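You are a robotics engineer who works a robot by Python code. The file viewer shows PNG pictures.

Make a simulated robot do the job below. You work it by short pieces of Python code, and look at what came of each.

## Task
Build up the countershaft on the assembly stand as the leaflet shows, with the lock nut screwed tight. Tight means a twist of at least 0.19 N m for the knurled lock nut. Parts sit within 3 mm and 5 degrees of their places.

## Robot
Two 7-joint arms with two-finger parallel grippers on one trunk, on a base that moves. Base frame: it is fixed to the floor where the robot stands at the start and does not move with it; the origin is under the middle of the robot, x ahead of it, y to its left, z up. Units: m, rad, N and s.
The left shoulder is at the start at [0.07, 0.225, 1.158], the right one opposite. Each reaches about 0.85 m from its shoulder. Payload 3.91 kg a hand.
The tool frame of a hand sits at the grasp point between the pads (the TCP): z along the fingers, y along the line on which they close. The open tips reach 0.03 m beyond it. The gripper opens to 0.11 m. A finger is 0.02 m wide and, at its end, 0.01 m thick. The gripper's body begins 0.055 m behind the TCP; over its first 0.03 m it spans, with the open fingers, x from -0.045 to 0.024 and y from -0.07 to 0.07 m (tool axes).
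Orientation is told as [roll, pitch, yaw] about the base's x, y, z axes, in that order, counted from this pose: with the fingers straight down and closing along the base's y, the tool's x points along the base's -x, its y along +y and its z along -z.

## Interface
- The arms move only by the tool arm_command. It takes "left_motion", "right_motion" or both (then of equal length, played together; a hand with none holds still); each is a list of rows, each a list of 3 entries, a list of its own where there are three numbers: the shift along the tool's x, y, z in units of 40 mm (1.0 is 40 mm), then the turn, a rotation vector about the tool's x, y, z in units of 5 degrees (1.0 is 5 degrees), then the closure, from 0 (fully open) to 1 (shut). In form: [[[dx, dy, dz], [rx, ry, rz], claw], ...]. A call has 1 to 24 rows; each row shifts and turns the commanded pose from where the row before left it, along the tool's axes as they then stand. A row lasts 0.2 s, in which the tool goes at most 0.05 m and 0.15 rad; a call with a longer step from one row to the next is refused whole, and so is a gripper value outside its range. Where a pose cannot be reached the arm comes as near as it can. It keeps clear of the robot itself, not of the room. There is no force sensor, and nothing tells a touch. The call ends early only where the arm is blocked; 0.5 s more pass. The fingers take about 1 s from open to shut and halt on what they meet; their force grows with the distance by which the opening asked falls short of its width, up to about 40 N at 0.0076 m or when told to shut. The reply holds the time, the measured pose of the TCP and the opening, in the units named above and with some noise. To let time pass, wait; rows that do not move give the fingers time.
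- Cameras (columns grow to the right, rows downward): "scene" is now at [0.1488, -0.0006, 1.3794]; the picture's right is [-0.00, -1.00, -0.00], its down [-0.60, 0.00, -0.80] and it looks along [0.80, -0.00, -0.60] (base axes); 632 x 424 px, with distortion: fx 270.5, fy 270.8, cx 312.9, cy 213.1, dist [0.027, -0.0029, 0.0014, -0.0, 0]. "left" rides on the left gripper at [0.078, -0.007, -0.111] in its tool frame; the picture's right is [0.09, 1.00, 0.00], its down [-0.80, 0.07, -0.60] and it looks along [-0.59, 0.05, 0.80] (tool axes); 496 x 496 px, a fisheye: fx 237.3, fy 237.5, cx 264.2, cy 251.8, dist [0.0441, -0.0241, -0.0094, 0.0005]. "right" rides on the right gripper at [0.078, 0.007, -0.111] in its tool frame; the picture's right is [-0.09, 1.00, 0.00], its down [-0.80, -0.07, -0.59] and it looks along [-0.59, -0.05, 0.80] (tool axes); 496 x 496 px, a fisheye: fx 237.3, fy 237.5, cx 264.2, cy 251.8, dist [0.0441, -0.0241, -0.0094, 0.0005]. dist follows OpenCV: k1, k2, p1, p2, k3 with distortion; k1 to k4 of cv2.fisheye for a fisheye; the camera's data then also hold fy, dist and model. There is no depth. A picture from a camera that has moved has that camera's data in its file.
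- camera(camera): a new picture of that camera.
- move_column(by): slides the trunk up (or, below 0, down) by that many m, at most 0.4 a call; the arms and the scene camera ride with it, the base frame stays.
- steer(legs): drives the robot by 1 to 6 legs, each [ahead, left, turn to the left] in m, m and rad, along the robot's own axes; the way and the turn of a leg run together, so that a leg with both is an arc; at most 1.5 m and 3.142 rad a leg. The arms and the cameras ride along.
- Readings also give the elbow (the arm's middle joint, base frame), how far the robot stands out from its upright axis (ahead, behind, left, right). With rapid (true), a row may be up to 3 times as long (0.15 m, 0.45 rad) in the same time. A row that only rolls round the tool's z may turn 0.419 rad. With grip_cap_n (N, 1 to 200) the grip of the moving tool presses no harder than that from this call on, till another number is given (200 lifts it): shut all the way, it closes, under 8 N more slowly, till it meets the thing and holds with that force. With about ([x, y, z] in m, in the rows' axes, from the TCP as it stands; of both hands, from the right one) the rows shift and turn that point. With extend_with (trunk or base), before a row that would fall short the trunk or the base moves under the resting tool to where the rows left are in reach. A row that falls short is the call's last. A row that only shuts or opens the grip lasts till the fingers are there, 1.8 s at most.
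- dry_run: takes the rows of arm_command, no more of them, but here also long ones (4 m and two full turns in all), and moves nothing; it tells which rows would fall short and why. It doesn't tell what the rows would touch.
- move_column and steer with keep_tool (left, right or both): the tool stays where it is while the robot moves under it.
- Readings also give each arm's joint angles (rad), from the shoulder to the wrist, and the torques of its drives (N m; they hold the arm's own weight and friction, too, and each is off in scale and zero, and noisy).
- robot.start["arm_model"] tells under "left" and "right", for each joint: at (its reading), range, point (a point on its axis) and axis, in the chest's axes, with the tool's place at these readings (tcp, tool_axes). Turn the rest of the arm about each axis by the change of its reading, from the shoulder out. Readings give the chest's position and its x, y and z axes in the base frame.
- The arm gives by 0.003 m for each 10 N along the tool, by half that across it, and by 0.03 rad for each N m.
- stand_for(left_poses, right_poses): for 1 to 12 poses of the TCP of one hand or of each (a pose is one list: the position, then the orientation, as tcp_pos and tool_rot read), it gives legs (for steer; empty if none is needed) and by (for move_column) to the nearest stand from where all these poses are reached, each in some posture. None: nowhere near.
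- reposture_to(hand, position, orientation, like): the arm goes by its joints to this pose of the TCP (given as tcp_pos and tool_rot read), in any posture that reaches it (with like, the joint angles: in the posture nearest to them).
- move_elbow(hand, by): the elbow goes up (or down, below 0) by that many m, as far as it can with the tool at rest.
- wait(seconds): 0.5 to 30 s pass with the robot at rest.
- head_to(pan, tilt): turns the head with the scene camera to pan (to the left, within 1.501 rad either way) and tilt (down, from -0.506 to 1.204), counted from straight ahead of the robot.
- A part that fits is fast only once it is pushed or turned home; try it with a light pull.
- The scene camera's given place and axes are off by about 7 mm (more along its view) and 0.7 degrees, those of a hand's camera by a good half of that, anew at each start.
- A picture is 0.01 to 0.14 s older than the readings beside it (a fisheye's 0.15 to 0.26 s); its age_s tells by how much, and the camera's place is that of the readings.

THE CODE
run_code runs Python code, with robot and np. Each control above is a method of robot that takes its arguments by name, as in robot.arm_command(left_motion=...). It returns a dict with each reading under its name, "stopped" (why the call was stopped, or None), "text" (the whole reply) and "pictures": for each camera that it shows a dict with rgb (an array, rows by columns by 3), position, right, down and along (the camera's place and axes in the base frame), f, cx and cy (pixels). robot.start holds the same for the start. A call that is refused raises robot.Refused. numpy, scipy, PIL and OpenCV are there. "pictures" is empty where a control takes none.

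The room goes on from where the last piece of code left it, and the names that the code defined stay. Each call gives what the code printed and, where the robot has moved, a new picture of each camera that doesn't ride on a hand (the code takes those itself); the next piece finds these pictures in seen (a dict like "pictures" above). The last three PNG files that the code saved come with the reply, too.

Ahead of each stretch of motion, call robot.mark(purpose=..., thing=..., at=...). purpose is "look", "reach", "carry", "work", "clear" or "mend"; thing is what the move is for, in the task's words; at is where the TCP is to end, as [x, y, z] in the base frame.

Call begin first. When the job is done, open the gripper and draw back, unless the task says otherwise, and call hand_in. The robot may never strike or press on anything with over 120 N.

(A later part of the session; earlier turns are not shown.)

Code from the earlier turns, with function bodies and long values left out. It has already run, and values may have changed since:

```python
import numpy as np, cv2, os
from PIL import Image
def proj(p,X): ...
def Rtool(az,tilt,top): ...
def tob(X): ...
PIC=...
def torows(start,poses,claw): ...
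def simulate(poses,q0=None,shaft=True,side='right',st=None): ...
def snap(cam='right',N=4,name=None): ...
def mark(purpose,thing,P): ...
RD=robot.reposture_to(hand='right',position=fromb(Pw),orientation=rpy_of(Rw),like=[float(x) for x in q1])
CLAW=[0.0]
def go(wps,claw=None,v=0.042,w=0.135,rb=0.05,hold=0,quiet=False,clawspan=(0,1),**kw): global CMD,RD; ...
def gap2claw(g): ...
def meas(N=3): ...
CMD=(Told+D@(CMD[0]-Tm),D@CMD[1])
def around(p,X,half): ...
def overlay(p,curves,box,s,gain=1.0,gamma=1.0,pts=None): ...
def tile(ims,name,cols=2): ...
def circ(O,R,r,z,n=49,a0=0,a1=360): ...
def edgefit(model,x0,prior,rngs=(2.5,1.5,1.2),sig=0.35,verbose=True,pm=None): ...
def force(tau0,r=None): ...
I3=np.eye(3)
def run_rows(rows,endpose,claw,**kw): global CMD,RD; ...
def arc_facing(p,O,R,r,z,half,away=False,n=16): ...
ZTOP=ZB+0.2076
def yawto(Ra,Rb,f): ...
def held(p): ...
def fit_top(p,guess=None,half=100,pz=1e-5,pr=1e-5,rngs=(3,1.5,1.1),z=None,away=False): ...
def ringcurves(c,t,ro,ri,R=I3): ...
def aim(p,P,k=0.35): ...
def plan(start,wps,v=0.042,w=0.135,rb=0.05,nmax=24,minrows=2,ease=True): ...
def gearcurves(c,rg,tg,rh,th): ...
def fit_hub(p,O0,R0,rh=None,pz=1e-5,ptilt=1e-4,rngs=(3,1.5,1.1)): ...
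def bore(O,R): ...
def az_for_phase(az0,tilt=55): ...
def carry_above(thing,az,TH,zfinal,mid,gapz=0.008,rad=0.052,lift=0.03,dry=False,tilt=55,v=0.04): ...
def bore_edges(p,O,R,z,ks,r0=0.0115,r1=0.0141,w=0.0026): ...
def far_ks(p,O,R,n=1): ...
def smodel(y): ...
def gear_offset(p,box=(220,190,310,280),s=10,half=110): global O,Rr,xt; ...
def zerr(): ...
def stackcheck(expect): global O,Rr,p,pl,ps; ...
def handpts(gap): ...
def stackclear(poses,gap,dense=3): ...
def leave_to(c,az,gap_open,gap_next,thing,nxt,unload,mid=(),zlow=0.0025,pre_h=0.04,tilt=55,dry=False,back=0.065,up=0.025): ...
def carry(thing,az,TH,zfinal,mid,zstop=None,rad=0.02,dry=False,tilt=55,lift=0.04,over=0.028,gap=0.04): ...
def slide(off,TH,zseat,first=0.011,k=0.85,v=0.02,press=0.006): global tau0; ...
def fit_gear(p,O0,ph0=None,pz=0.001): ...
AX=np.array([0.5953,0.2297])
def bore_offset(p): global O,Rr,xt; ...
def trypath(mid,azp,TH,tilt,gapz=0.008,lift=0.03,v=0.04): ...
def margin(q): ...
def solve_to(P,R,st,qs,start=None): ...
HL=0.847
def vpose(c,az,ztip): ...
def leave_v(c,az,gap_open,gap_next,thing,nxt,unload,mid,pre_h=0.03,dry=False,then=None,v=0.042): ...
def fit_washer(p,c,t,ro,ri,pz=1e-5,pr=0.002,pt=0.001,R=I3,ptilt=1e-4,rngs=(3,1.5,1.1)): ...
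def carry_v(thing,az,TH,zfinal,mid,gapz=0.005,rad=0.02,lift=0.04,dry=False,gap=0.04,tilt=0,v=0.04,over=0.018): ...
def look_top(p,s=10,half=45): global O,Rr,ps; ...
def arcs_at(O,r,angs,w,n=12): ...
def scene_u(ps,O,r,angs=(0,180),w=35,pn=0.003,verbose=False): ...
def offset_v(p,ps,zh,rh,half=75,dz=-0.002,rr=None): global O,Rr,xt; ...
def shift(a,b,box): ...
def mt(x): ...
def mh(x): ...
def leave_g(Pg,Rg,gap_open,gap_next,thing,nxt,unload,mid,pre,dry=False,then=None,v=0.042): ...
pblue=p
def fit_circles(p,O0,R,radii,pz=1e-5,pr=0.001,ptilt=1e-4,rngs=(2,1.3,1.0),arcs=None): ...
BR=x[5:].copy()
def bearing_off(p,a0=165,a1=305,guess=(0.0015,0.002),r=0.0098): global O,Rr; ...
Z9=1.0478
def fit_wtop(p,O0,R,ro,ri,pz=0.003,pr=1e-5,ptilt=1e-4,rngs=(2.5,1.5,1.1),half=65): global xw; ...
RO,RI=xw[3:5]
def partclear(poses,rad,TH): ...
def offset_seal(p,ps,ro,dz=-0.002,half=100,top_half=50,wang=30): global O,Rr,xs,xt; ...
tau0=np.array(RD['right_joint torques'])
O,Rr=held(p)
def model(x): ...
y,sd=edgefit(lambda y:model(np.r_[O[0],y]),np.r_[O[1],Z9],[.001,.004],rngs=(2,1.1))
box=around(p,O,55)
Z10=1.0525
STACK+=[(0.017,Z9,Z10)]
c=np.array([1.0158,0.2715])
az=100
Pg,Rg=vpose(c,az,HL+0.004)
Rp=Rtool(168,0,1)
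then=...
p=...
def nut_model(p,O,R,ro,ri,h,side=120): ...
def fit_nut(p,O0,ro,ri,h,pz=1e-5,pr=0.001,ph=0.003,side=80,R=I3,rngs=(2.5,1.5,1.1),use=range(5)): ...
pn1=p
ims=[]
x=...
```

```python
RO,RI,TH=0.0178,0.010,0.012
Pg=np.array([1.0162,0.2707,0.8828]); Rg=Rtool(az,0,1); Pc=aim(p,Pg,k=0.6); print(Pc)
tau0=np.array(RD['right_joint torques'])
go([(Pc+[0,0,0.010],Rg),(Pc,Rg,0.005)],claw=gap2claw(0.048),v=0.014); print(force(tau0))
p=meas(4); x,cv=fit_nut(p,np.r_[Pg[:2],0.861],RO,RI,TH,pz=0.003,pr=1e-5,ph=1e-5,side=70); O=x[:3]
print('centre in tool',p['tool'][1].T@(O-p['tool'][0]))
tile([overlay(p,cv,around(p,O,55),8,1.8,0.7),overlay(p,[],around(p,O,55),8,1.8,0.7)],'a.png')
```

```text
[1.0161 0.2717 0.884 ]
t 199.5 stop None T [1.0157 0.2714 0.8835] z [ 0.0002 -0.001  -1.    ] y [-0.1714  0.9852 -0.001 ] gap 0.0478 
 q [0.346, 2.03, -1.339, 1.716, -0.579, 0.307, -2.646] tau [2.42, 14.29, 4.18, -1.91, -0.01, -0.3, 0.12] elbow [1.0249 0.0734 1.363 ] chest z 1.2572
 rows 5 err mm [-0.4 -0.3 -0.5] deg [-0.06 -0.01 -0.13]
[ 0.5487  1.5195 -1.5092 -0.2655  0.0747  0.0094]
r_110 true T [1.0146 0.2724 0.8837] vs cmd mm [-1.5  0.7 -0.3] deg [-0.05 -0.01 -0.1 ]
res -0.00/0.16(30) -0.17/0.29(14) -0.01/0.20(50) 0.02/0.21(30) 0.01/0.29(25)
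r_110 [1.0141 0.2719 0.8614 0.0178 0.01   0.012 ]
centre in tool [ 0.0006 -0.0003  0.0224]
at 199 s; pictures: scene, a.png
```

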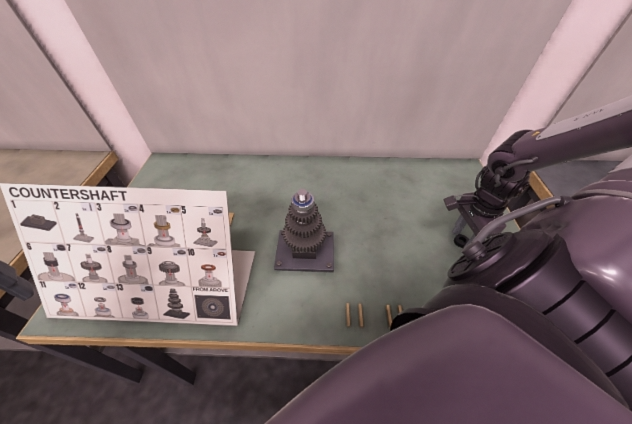

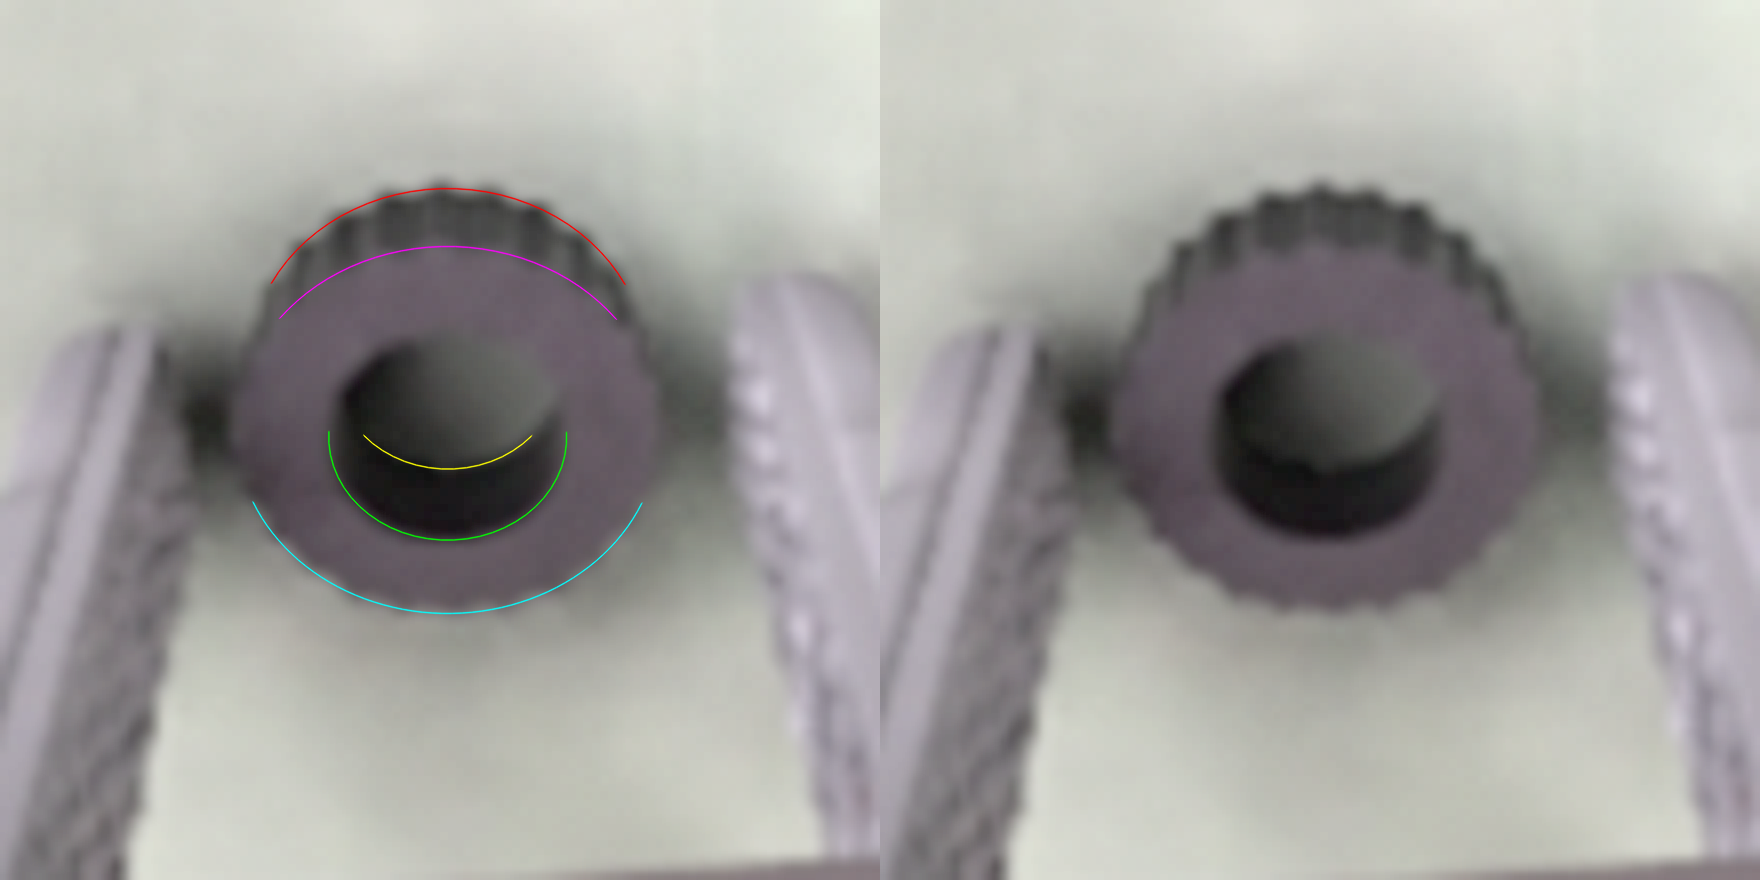

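```python
tau0=np.array(RD['right_joint torques'])
e=(CMD[0]+[-0.0005,-0.0003,-0.0015],CMD[1])
run_rows(torows(CMD,[e],CLAW[0])+[[[0,0,0],[0,0,0],1.0]],e,1.0,grip_cap_n=18); print('F',np.round(force(tau0),1))
p=meas(5); x,cv=fit_nut(p,O,RO,RI,TH,pz=0.002,pr=1e-5,ph=1e-5,side=60); O=x[:3]; T,R=p['tool']
print('centre in tool',R.T@(O-T)); g=RD['right_finger_gap']
fc=[T+np.array([[0.01,s*(g/2),0.0],[0.01,s*(g/2),0.03],[0.01,s*(g/2+0.01),0.03]])@R.T for s in(1,-1)]
tile([overlay(p,cv+fc,around(p,O,55),8,1.8,0.7),overlay(p,[],around(p,O,55),8,1.8,0.7)],'a.png')
```

```text
t 201.0 stop None T [1.0158 0.2704 0.8827] z [ 0.     -0.0061 -1.    ] y [-0.1724  0.985  -0.006 ] gap 0.0348 
 q [0.342, 2.023, -1.335, 1.709, -0.585, 0.312, -2.648] tau [2.51, 14.8, 3.46, -1.68, 0.14, -0.22, 0.07] elbow [1.0259 0.0755 1.367 ] chest z 1.2572
 rows 2 err mm [ 0.2 -1.   0.2] deg [-0.35 -0.   -0.07]
F [-0.9  1.6 -0.3 -0.4 -0.3 -0. ]
r_111 true T [1.0138 0.2709 0.8819] vs cmd mm [-1.9 -0.5 -0.6] deg [-0.49 -0.04 -0.07]
res 0.04/0.20(30) -0.11/0.12(9) -0.03/0.20(50) 0.02/0.20(30) -0.02/0.40(22)
r_111 [1.0138 0.2711 0.8607 0.0178 0.01   0.012 ]
centre in tool [-0.      0.0004  0.0212]
at 201 s; pictures: scene, a.png
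```

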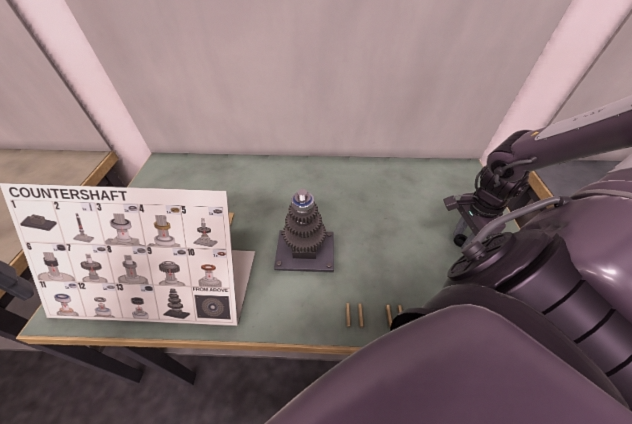

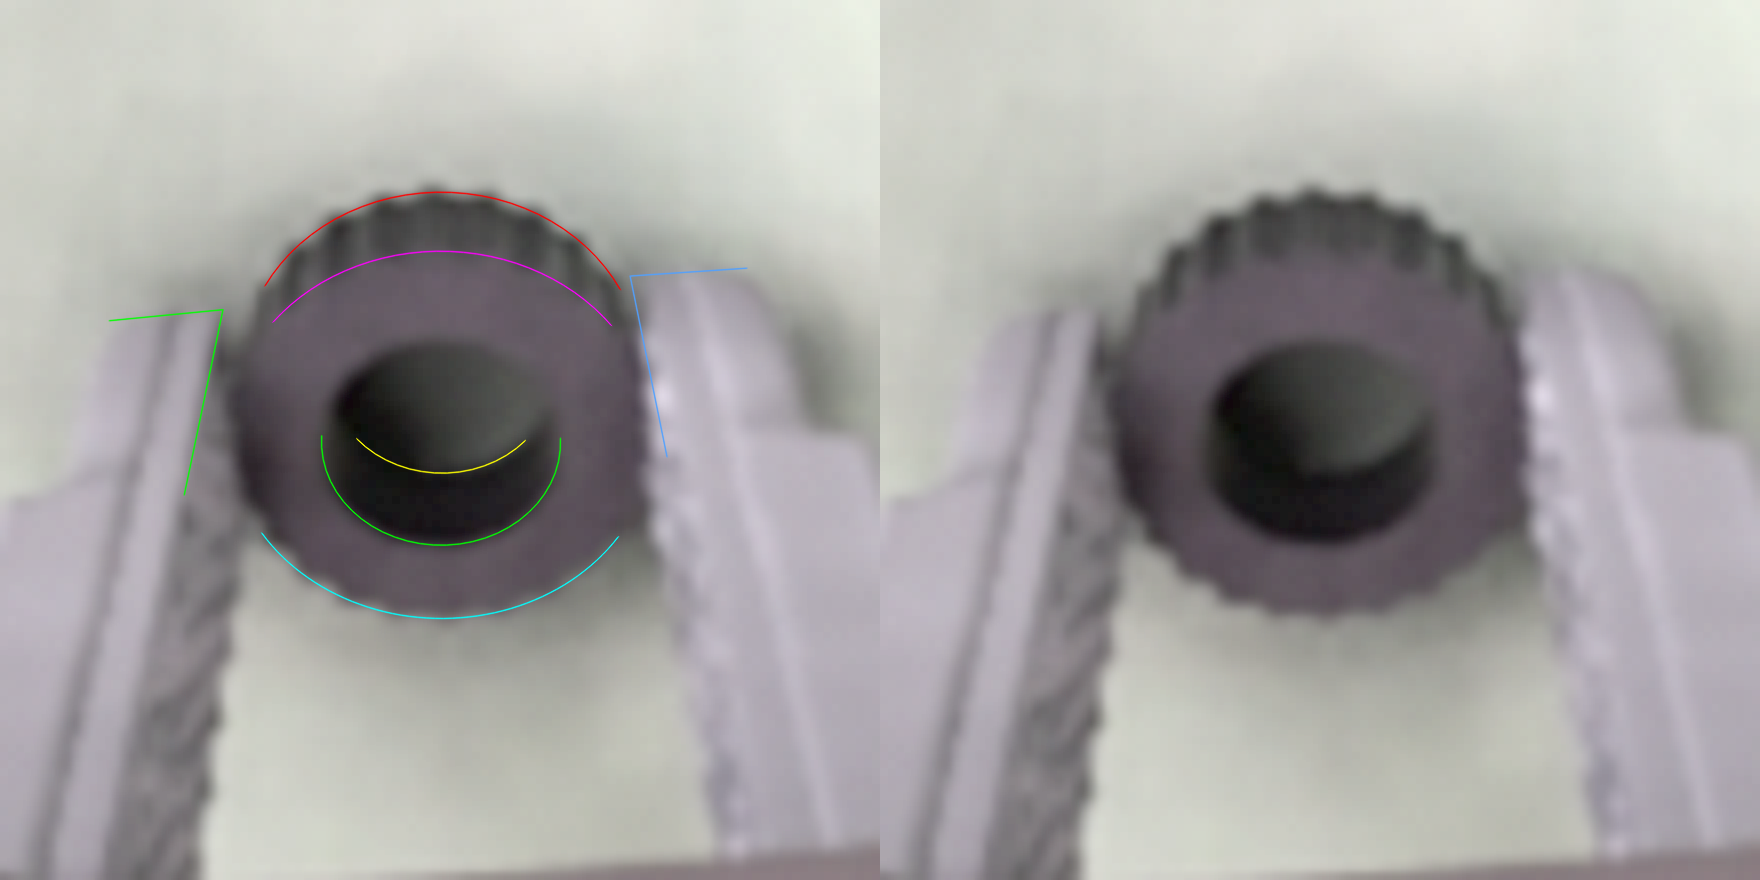

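```python
HT=R.T@(O-T); HR=Rtool(0,0,1).T; print(HT,'left hand at',tob(RD['left_tcp_pos']))
AXC=np.array([0.5977,0.2305])
def nutpose(az,ztop,xy=None): return np.r_[AXC if xy is None else xy,ztop+HT[2]],Rtool(az,0,1)
azs=168
Pe,Rp=nutpose(azs,ZTOP+TH+0.0045); Pa=Pe+[0,0,0.018]
wps=[(CMD[0]+[0,0,0.035],CMD[1]),(np.array([0.85,0.255,1.02]),yawto(CMD[1],Rp,0.25)),(np.array([0.68,0.235,1.125]),yawto(CMD[1],Rp,0.75)),(Pa,Rp,0.03,0.008),(Pe,Rp,0.008)]
poses=plan(CMD,wps,v=0.04); sim=simulate(poses); print(len(poses),sim[:,0].max(),sim[:,1:4].min(0),'J7',np.round(sim[:,10],2),sim[-1,4:]); print(stackclear([CMD]+poses,0.036),partclear([CMD]+poses,0.018,TH))
print(robot.dry_run(right_motion=torows(CMD,poses,1)[:24])['text'])
stroke=[nutpose(azs-a,ZTOP+0.004) for a in np.arange(0,321,40)]
print(robot.dry_run(right_motion=torows(CMD,poses[1::2]+[poses[-1]]+stroke,1)[:24])['text'])
sim2=simulate(stroke,q0=sim[-1,4:]); print(np.round(sim2,2))
```

```text
[-0.      0.0004  0.0212] left hand at [ 0.2544 -0.0792  1.1901]
17 1.842270013538614e-08 [0.0958 0.0724 0.1952] J7 [-2.64 -2.63 -2.62 -2.6  -2.57 -2.54 -2.55 -2.57 -2.59 -2.62 -2.65 -2.68 -2.72 -2.77 -2.77 -2.76 -2.76] [-0.3841  2.4927  0.3395  2.0061 -0.9566  0.6431 -2.7639]
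[273 261 232 205 179 154 137 127 113  85  60  38  26  25  21  14  11] [354 331 297 264 231 201 174 145 119  92  66  45  25  21  18 990 990]
every row is in reach
every row is in reach
[[ 0.    0.09  0.06  0.35 -0.41  2.48  0.34  2.01 -0.95  0.61 -2.76]
 [ 0.    0.1   0.06  0.35 -0.46  2.41  0.43  2.   -1.05  0.57 -2.1 ]
 [ 0.    0.1   0.06  0.35 -0.5   2.36  0.5   1.99 -1.14  0.54 -1.43]
 [ 0.    0.09  0.06  0.35 -0.54  2.31  0.57  1.98 -1.2   0.52 -0.75]
 [ 0.    0.07  0.06  0.35 -0.58  2.28  0.62  1.97 -1.25  0.49 -0.07]
 [ 0.    0.09  0.06  0.35 -0.61  2.26  0.67  1.97 -1.28  0.48  0.62]
 [ 0.    0.11  0.06  0.35 -0.64  2.24  0.71  1.96 -1.31  0.46  1.31]
 [ 0.    0.09  0.06  0.35 -0.66  2.23  0.74  1.96 -1.34  0.45  2.  ]
 [ 0.    0.07  0.06  0.35 -0.68  2.22  0.77  1.95 -1.36  0.44  2.69]]
at 201 s; pictures: scene
```

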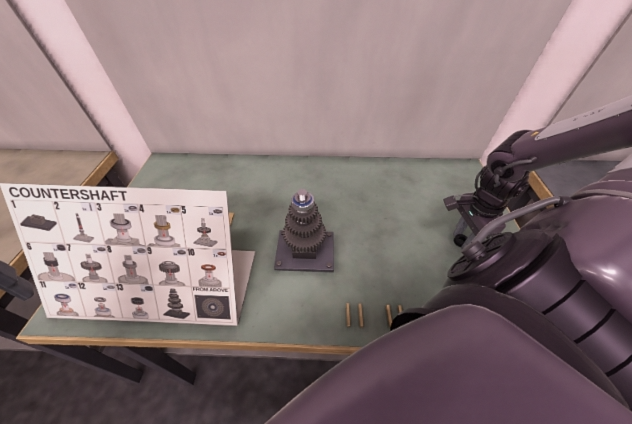

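```python
mark('carry','lock nut',nutpose(azs,ZTOP+TH-0.002)[0]); go(wps,v=0.04)
p=meas(5); ps=snap('scene',8); O,Rr=held(p); print(O)
def seal_fit(p,half=85,z0=None,pz=0.004):
    def model(x): return [(p,arc_facing(p,x[:3],I3,BR[2],0,half,False,40))]
    xs,sd=edgefit(model,np.r_[0.596,0.2298,Z9 if z0 is None else z0],[.003,.003,pz],rngs=(3,1.5,1.1),verbose=False); return xs,sd,model(xs)[0][1]
xs,sd,cs=seal_fit(p); print('seal',xs,sd,'nut - seal mm',(O-xs)*1e3)
x,cv=fit_nut(p,O,RO,RI,TH,pz=1e-5,pr=1e-5,ph=1e-5,side=60,R=Rr,use=[0,2]); print('slip',(x[:3]-O)*1e3)
a,ca=scene_u(ps,O,RO,angs=(90,270),w=30); b,cb=scene_u(ps,np.r_[0.596,0.2298,Z9],BR[2],angs=(-20,200),w=40); print(a,b)
box=around(p,O,55)
tile([overlay(p,cv+[cs,circ(np.r_[xs[:2],xs[2]+0.0197],I3,0.0098,0)],box,8,1.6,0.7),overlay(p,[],box,8,1.6,0.7),overlay(ps,ca+cb,around(ps,np.r_[AX,1.07],22),20,1.2,0.85),overlay(ps,[],around(ps,np.r_[AX,1.07],22),20,1.2,0.85)],'a.png')
```

```text
t 205.6 stop None T [0.5983 0.2298 1.1056] z [ 0.0033 -0.0037 -1.    ] y [-0.9791  0.2031 -0.004 ] gap 0.0348 
 q [-0.401, 2.421, 0.405, 2.012, -1.056, 0.611, -2.801] tau [12.1, 4.68, 5.23, -3.71, 0.02, -0.24, 0.1] elbow [0.8659 0.1199 1.4631] chest z 1.2568
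 rows 17 err mm [ 0.6 -0.7 -0.2] deg [-0.22 -0.19  0.28]
r_112 true T [0.5961 0.2296 1.104 ] vs cmd mm [-1.6 -0.9 -1.7] deg [-0.23 -0.28  0.19]
[0.5959 0.2296 1.0829]
seal [0.5958 0.2285 1.0572] [0.0002 0.0004 0.0012] nut - seal mm [ 0.0146  1.097  25.6216]
res 0.07/0.32(28) -0.06/0.18(50)
r_112 [0.5958 0.2297 1.0829 0.0178 0.01   0.012 ]
slip [-0.0709  0.0305 -0.0002]
[0.597  0.2332 0.0175] [0.5964 0.2315 0.0201]
at 206 s; pictures: scene, a.png
```

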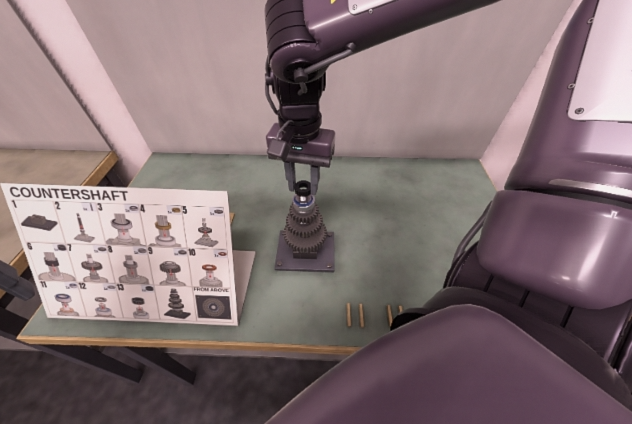

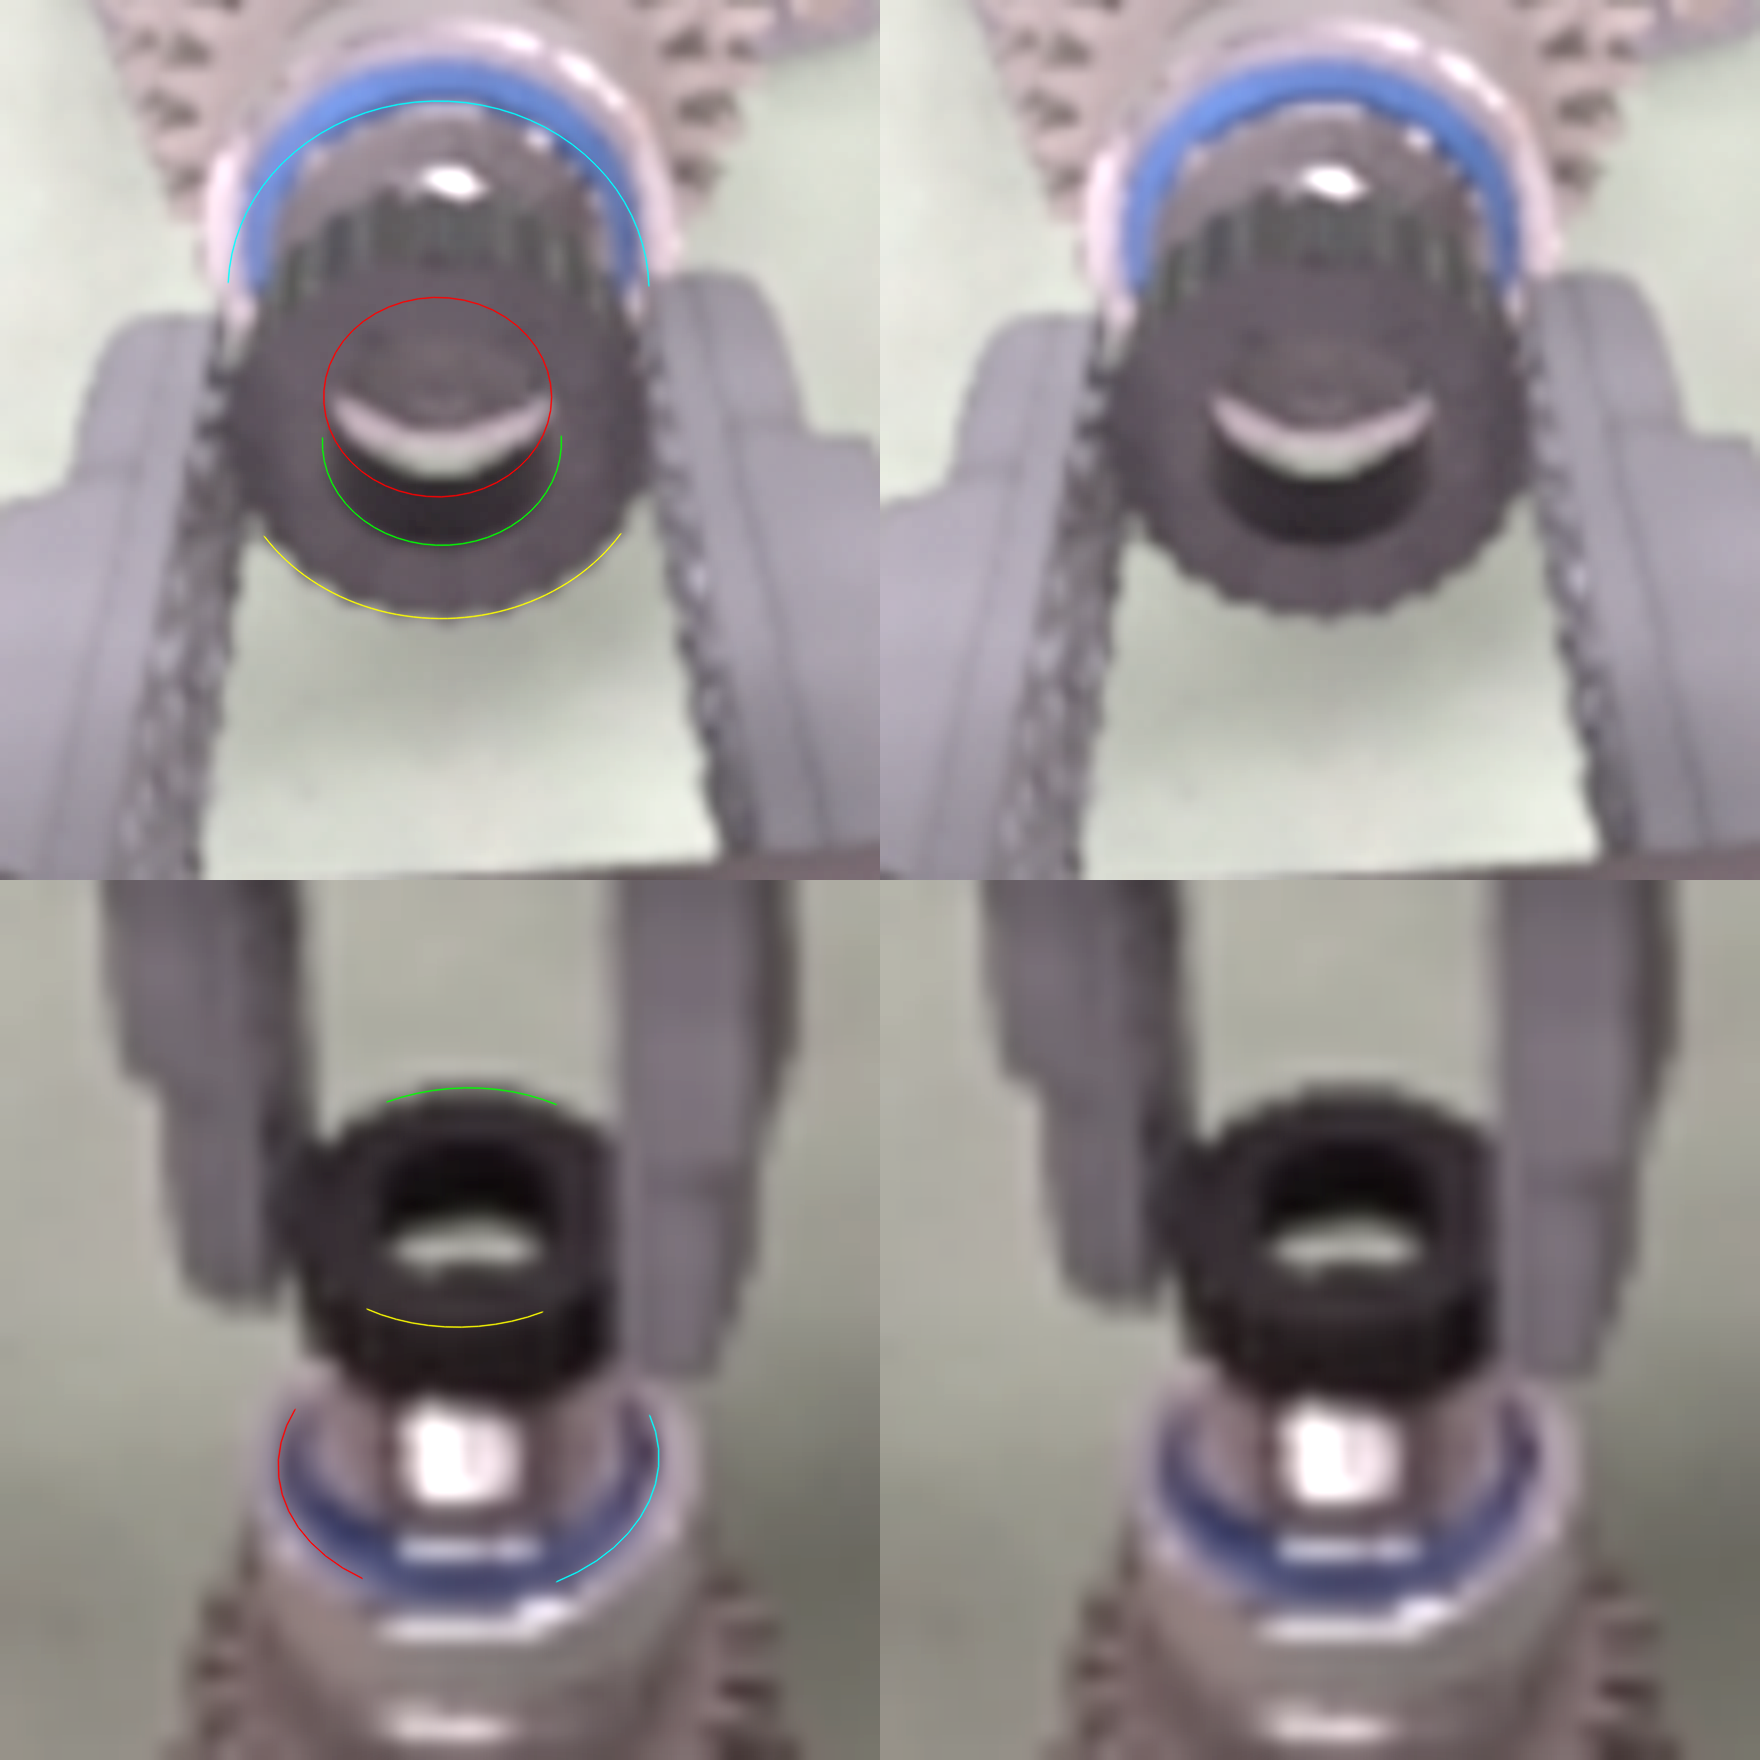

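```python
def blueness(p):
    a=p['rgb'].astype(float); b=np.clip(128+1.6*(a[...,2]-a[...,0]),0,255); q={k:v for k,v in p.items() if k!='spl'}; q['rgb']=np.dstack([b,b,b]); return q
def seal_fit(p,half=85,g=(0.596,0.2292),z0=None,pz=0.004):
    q=blueness(p); best=None
    c0=arc_facing(p,np.r_[g,Z9],I3,BR[2],0,half,False,40); uv=proj(p,c0); t=np.gradient(uv,axis=0); nn=np.c_[t[:,1],-t[:,0]]; out=np.sign(((uv-proj(p,np.r_[g,Z9]))*nn).sum(1).mean())
    x0=np.r_[g,Z9 if z0 is None else z0]
    x,sd=edgefit(lambda x:[(q,arc_facing(p,x[:3],I3,BR[2],0,half,False,40),-out)],x0,[.003,.003,min(pz,0.002)],rngs=(4,2),verbose=False)
    xs,sd=edgefit(lambda x:[(p,arc_facing(p,x[:3],I3,BR[2],0,half,False,40),out)],x,[.003,.003,pz],rngs=(1.5,1.1),verbose=False,pm=x0)
    return xs,sd,arc_facing(p,xs,I3,BR[2],0,half,False,40)
xs,sd,cs=seal_fit(p,half=95); print('seal',xs,sd,'nut - seal mm',(O-xs)*1e3)
xs2,sd,_=seal_fit(p,half=95,pz=1e-5,z0=1.0472); print('seal (z fixed)',xs2,'nut - seal mm',(O-xs2)*1e3)
xt,ct=fit_top(p,guess=np.r_[xs[:2],xs[2]+0.0197],half=55,away=True,rngs=(1.5,1.1)); print(xt,(O[:2]-xt[:2])*1e3)
print('check on washer picture',seal_fit(PIC['r_104'],half=95)[0])
tile([overlay(p,cv+[cs,ct,circ(np.r_[xs[:2],xs[2]+0.0197],I3,0.0098,0)],box,8,1.6,0.7)],'a.png')
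```

```text
seal [0.5953 0.2275 1.0485] [0.0001 0.0003 0.0009] nut - seal mm [ 0.5071  2.093  34.4049]
seal (z fixed) [0.5955 0.2279 1.0472] nut - seal mm [ 0.3805  1.7174 35.656 ]
res 0.05/0.25(24)
[0.595  0.2272 1.0682 0.01  ] [0.8437 2.4652]
check on washer picture [0.5966 0.2298 1.0458]
at 206 s; pictures: a.png
```

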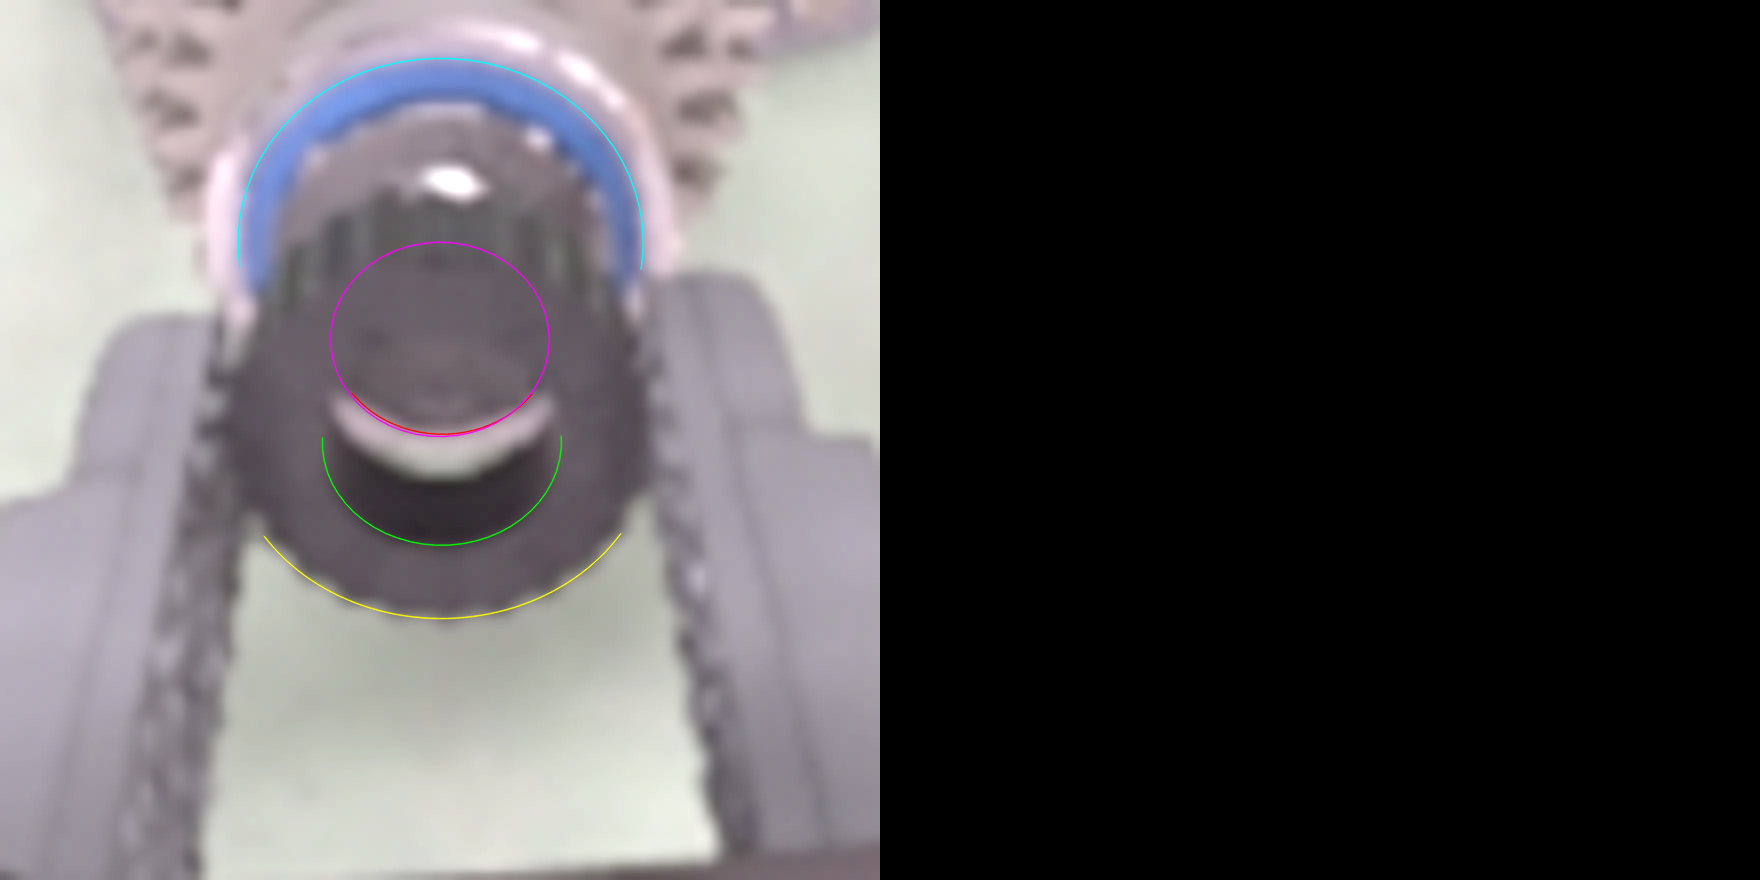

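```python
go([(CMD[0]+[-0.0005,-0.0017,-0.0015],CMD[1])],v=0.003)
def nut_look(top=True,half=95,N=5):
    global p,ps,O,Rr,xs
    p=meas(N); O,Rr=held(p)
    x,cv=fit_nut(p,O,RO,RI,TH,pz=1e-5,pr=1e-5,ph=1e-5,side=60,R=Rr,use=[2],rngs=(1.5,1.1)); print('slip',np.round((x[:3]-O)*1e3,2))
    xs,sd,cs=seal_fit(p,half=half,g=O[:2]); print('seal',xs,'nut - seal mm',np.round((O-xs)*1e3,2))
    xs2,sd,_=seal_fit(p,half=half,g=O[:2],pz=1e-5,z0=1.0475); print('seal z fixed: nut - seal mm',np.round((O-xs2)*1e3,2))
    ps=snap('scene',6); a,ca=scene_u(ps,O,RO,angs=(90,270),w=30); b,cb=scene_u(ps,np.r_[0.596,0.2298,1.0475],BR[2],angs=(-20,200),w=40); print('scene mm',np.round((a-b)[:2]*1e3,1))
    box=around(p,O,55)
    tile([overlay(p,cv+[cs,circ(np.r_[xs[:2],xs[2]+0.0197],I3,0.0098,0)],box,8,1.6,0.7),overlay(p,[],box,8,1.6,0.7),overlay(ps,[],around(ps,np.r_[AX,1.07],22),16,1.4,0.75)],'a.png')
nut_look()
```

```text
t 206.4 stop None T [0.5965 0.2289 1.1037] z [ 0.0033 -0.0038 -1.    ] y [-0.9787  0.2051 -0.004 ] gap 0.0348 
 q [-0.407, 2.421, 0.407, 2.016, -1.052, 0.606, -2.794] tau [11.41, 4.76, 5.45, -3.54, 0.15, -0.29, 0.07] elbow [0.8642 0.1215 1.4642] chest z 1.2568
 rows 2 err mm [-0.7  0.1 -0.6] deg [-0.22 -0.19  0.17]
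r_114 true T [0.5958 0.2284 1.1039] vs cmd mm [-1.4 -0.4 -0.4] deg [-0.19 -0.28  0.13]
res -0.01/0.18(50)
r_114 [0.5954 0.2284 1.0827 0.0178 0.01   0.012 ]
slip [-0.12 -0.05 -0.  ]
seal [0.5951 0.2284 1.0481] nut - seal mm [ 0.38  0.08 34.57]
seal z fixed: nut - seal mm [ 0.32 -0.11 35.21]
scene mm [-0.  -1.8]
at 206 s; pictures: scene, a.png
```

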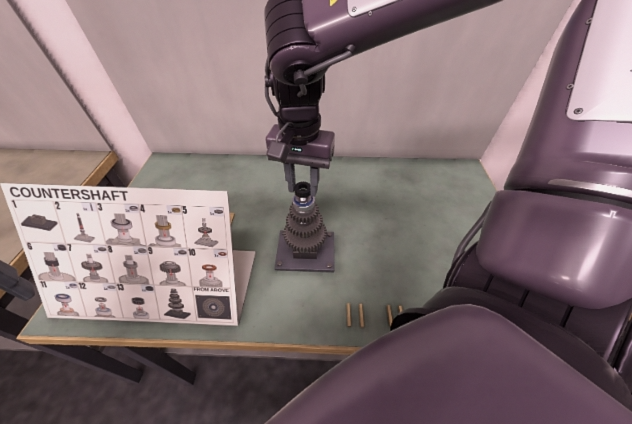

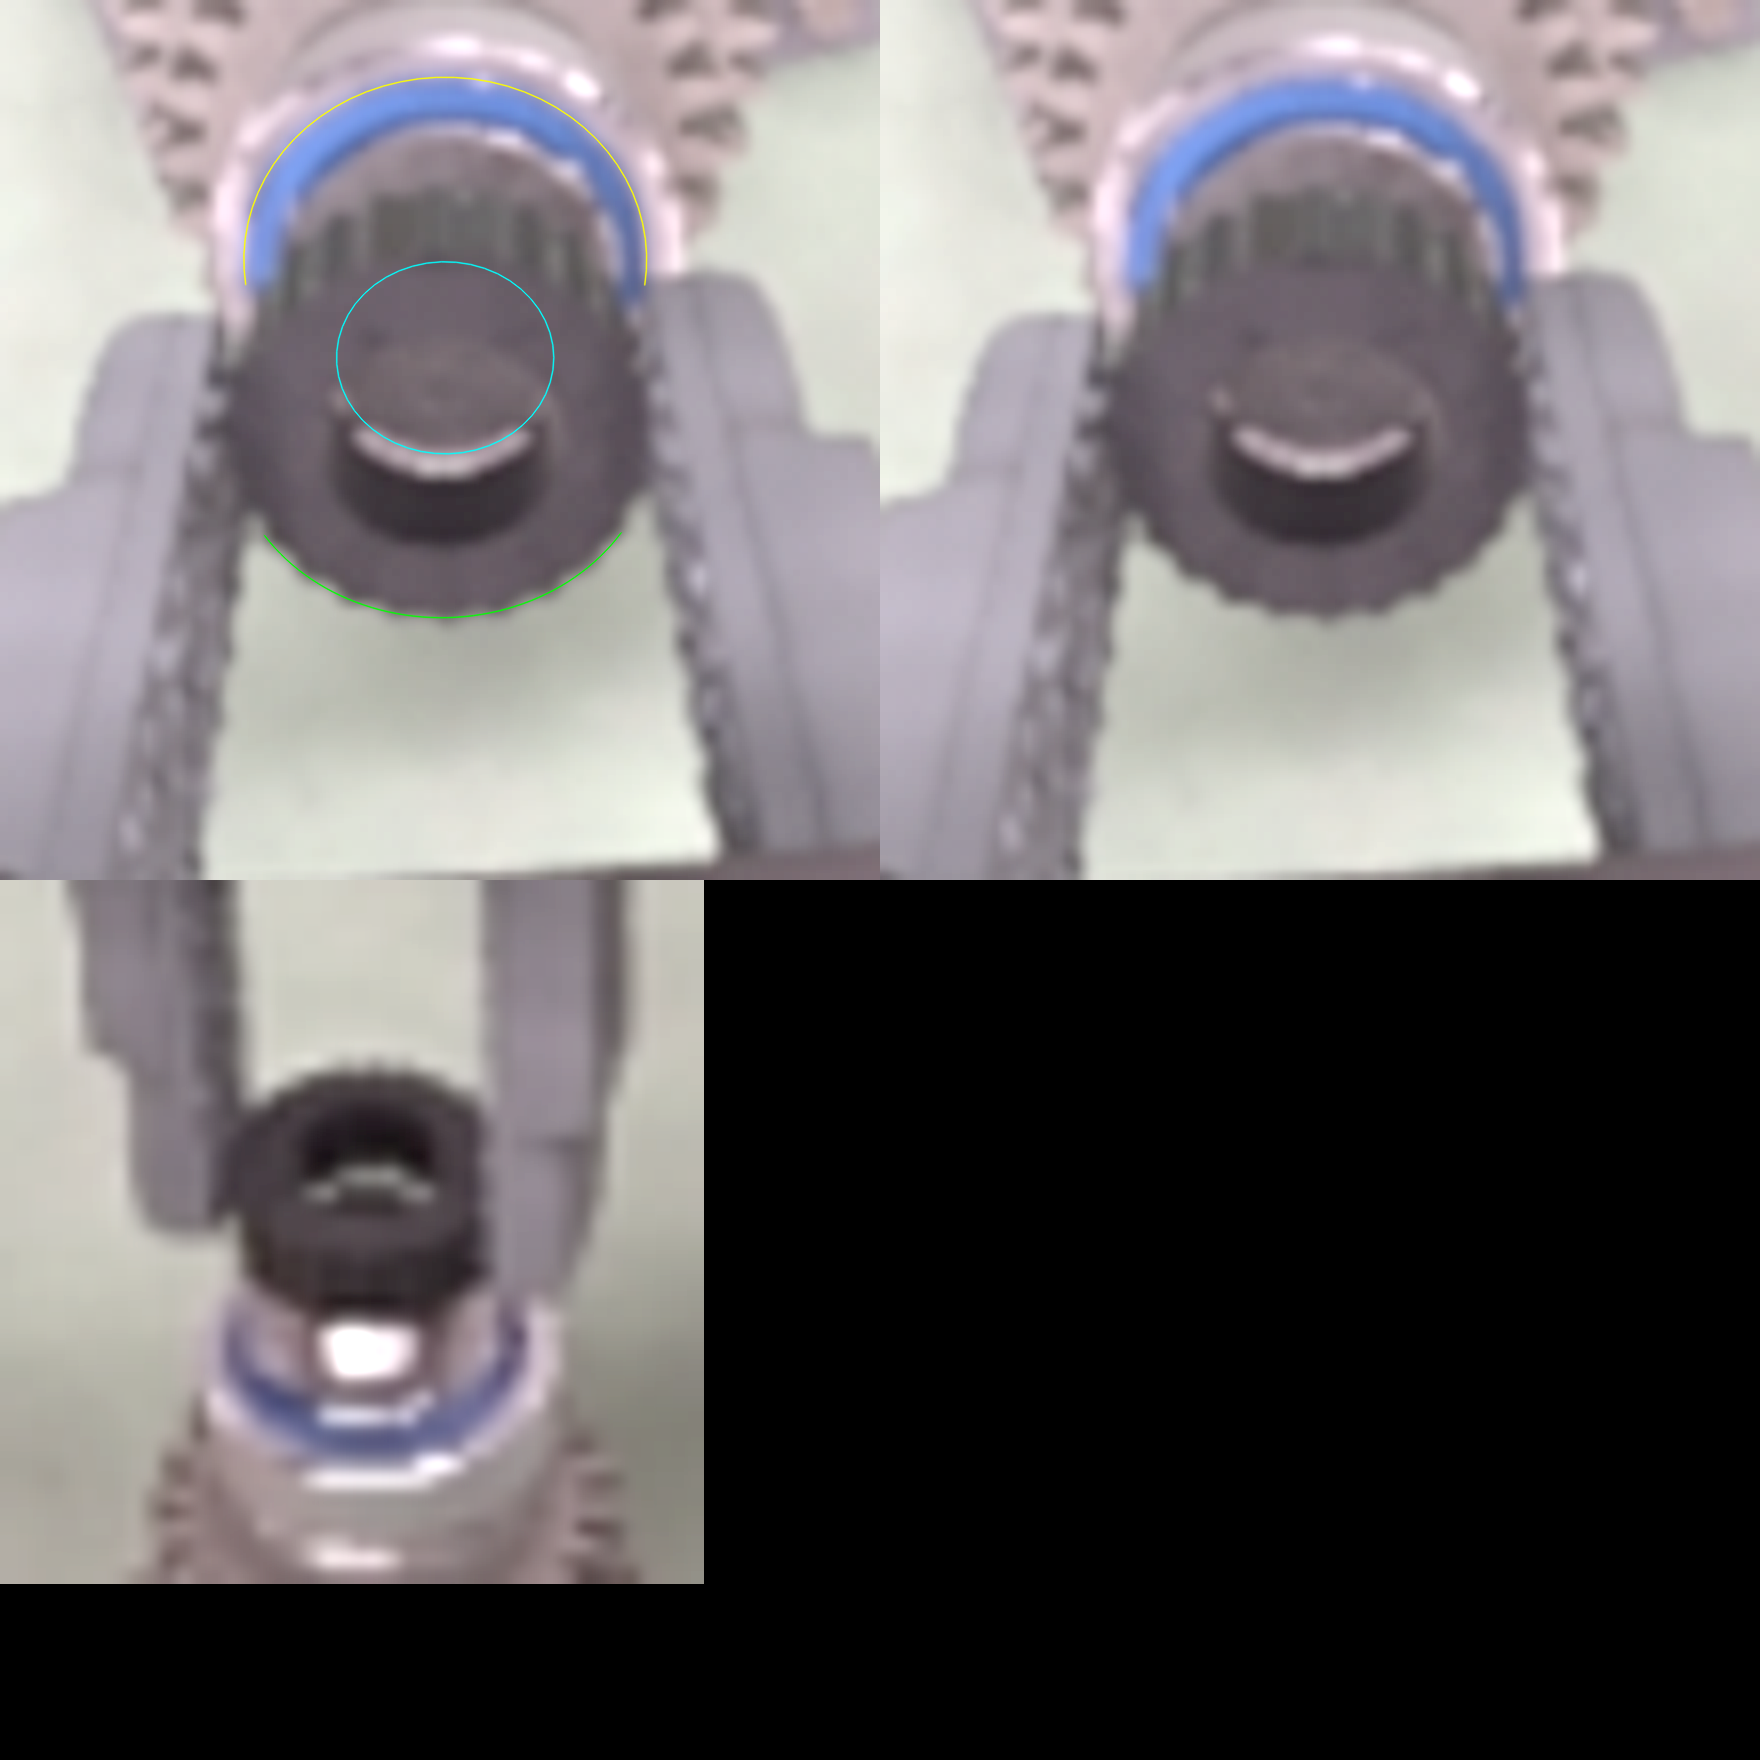

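```python
tauF=np.array(RD['right_joint torques']); ZC0=CMD[0][2]; NS0=(O-xs)[2]
go([(CMD[0]+[-0.0003,-0.0001,-0.006],CMD[1])],v=0.0025); print('F',np.round(force(tauF),1))
nut_look()
```

```text
t 207.4 stop None T [0.5968 0.228  1.098 ] z [ 0.0037 -0.0018 -1.    ] y [-0.9787  0.2051 -0.004 ] gap 0.0348 
 q [-0.421, 2.419, 0.405, 2.021, -1.04, 0.588, -2.787] tau [11.57, 4.82, 5.39, -3.53, 0.24, 0.13, 0.06] elbow [0.8625 0.1245 1.4592] chest z 1.2568
 rows 4 err mm [-0.1 -0.7 -0.3] deg [-0.1  -0.21  0.17]
F [-0.2  0.4 -0.9  0.3 -0.  -0. ]
r_116 true T [0.5969 0.228  1.0958] vs cmd mm [-0.  -0.7 -2.5] deg [-0.09 -0.25  0.23]
res -0.00/0.17(50)
r_116 [0.5965 0.228  1.0746 0.0178 0.01   0.012 ]
slip [-0.09 -0.06 -0.  ]
seal [0.5966 0.2283 1.0471] nut - seal mm [ 0.03 -0.28 27.57]
seal z fixed: nut - seal mm [ 0.09 -0.13 27.13]
scene mm [-0.1 -0.1]
at 207 s; pictures: scene, a.png
```

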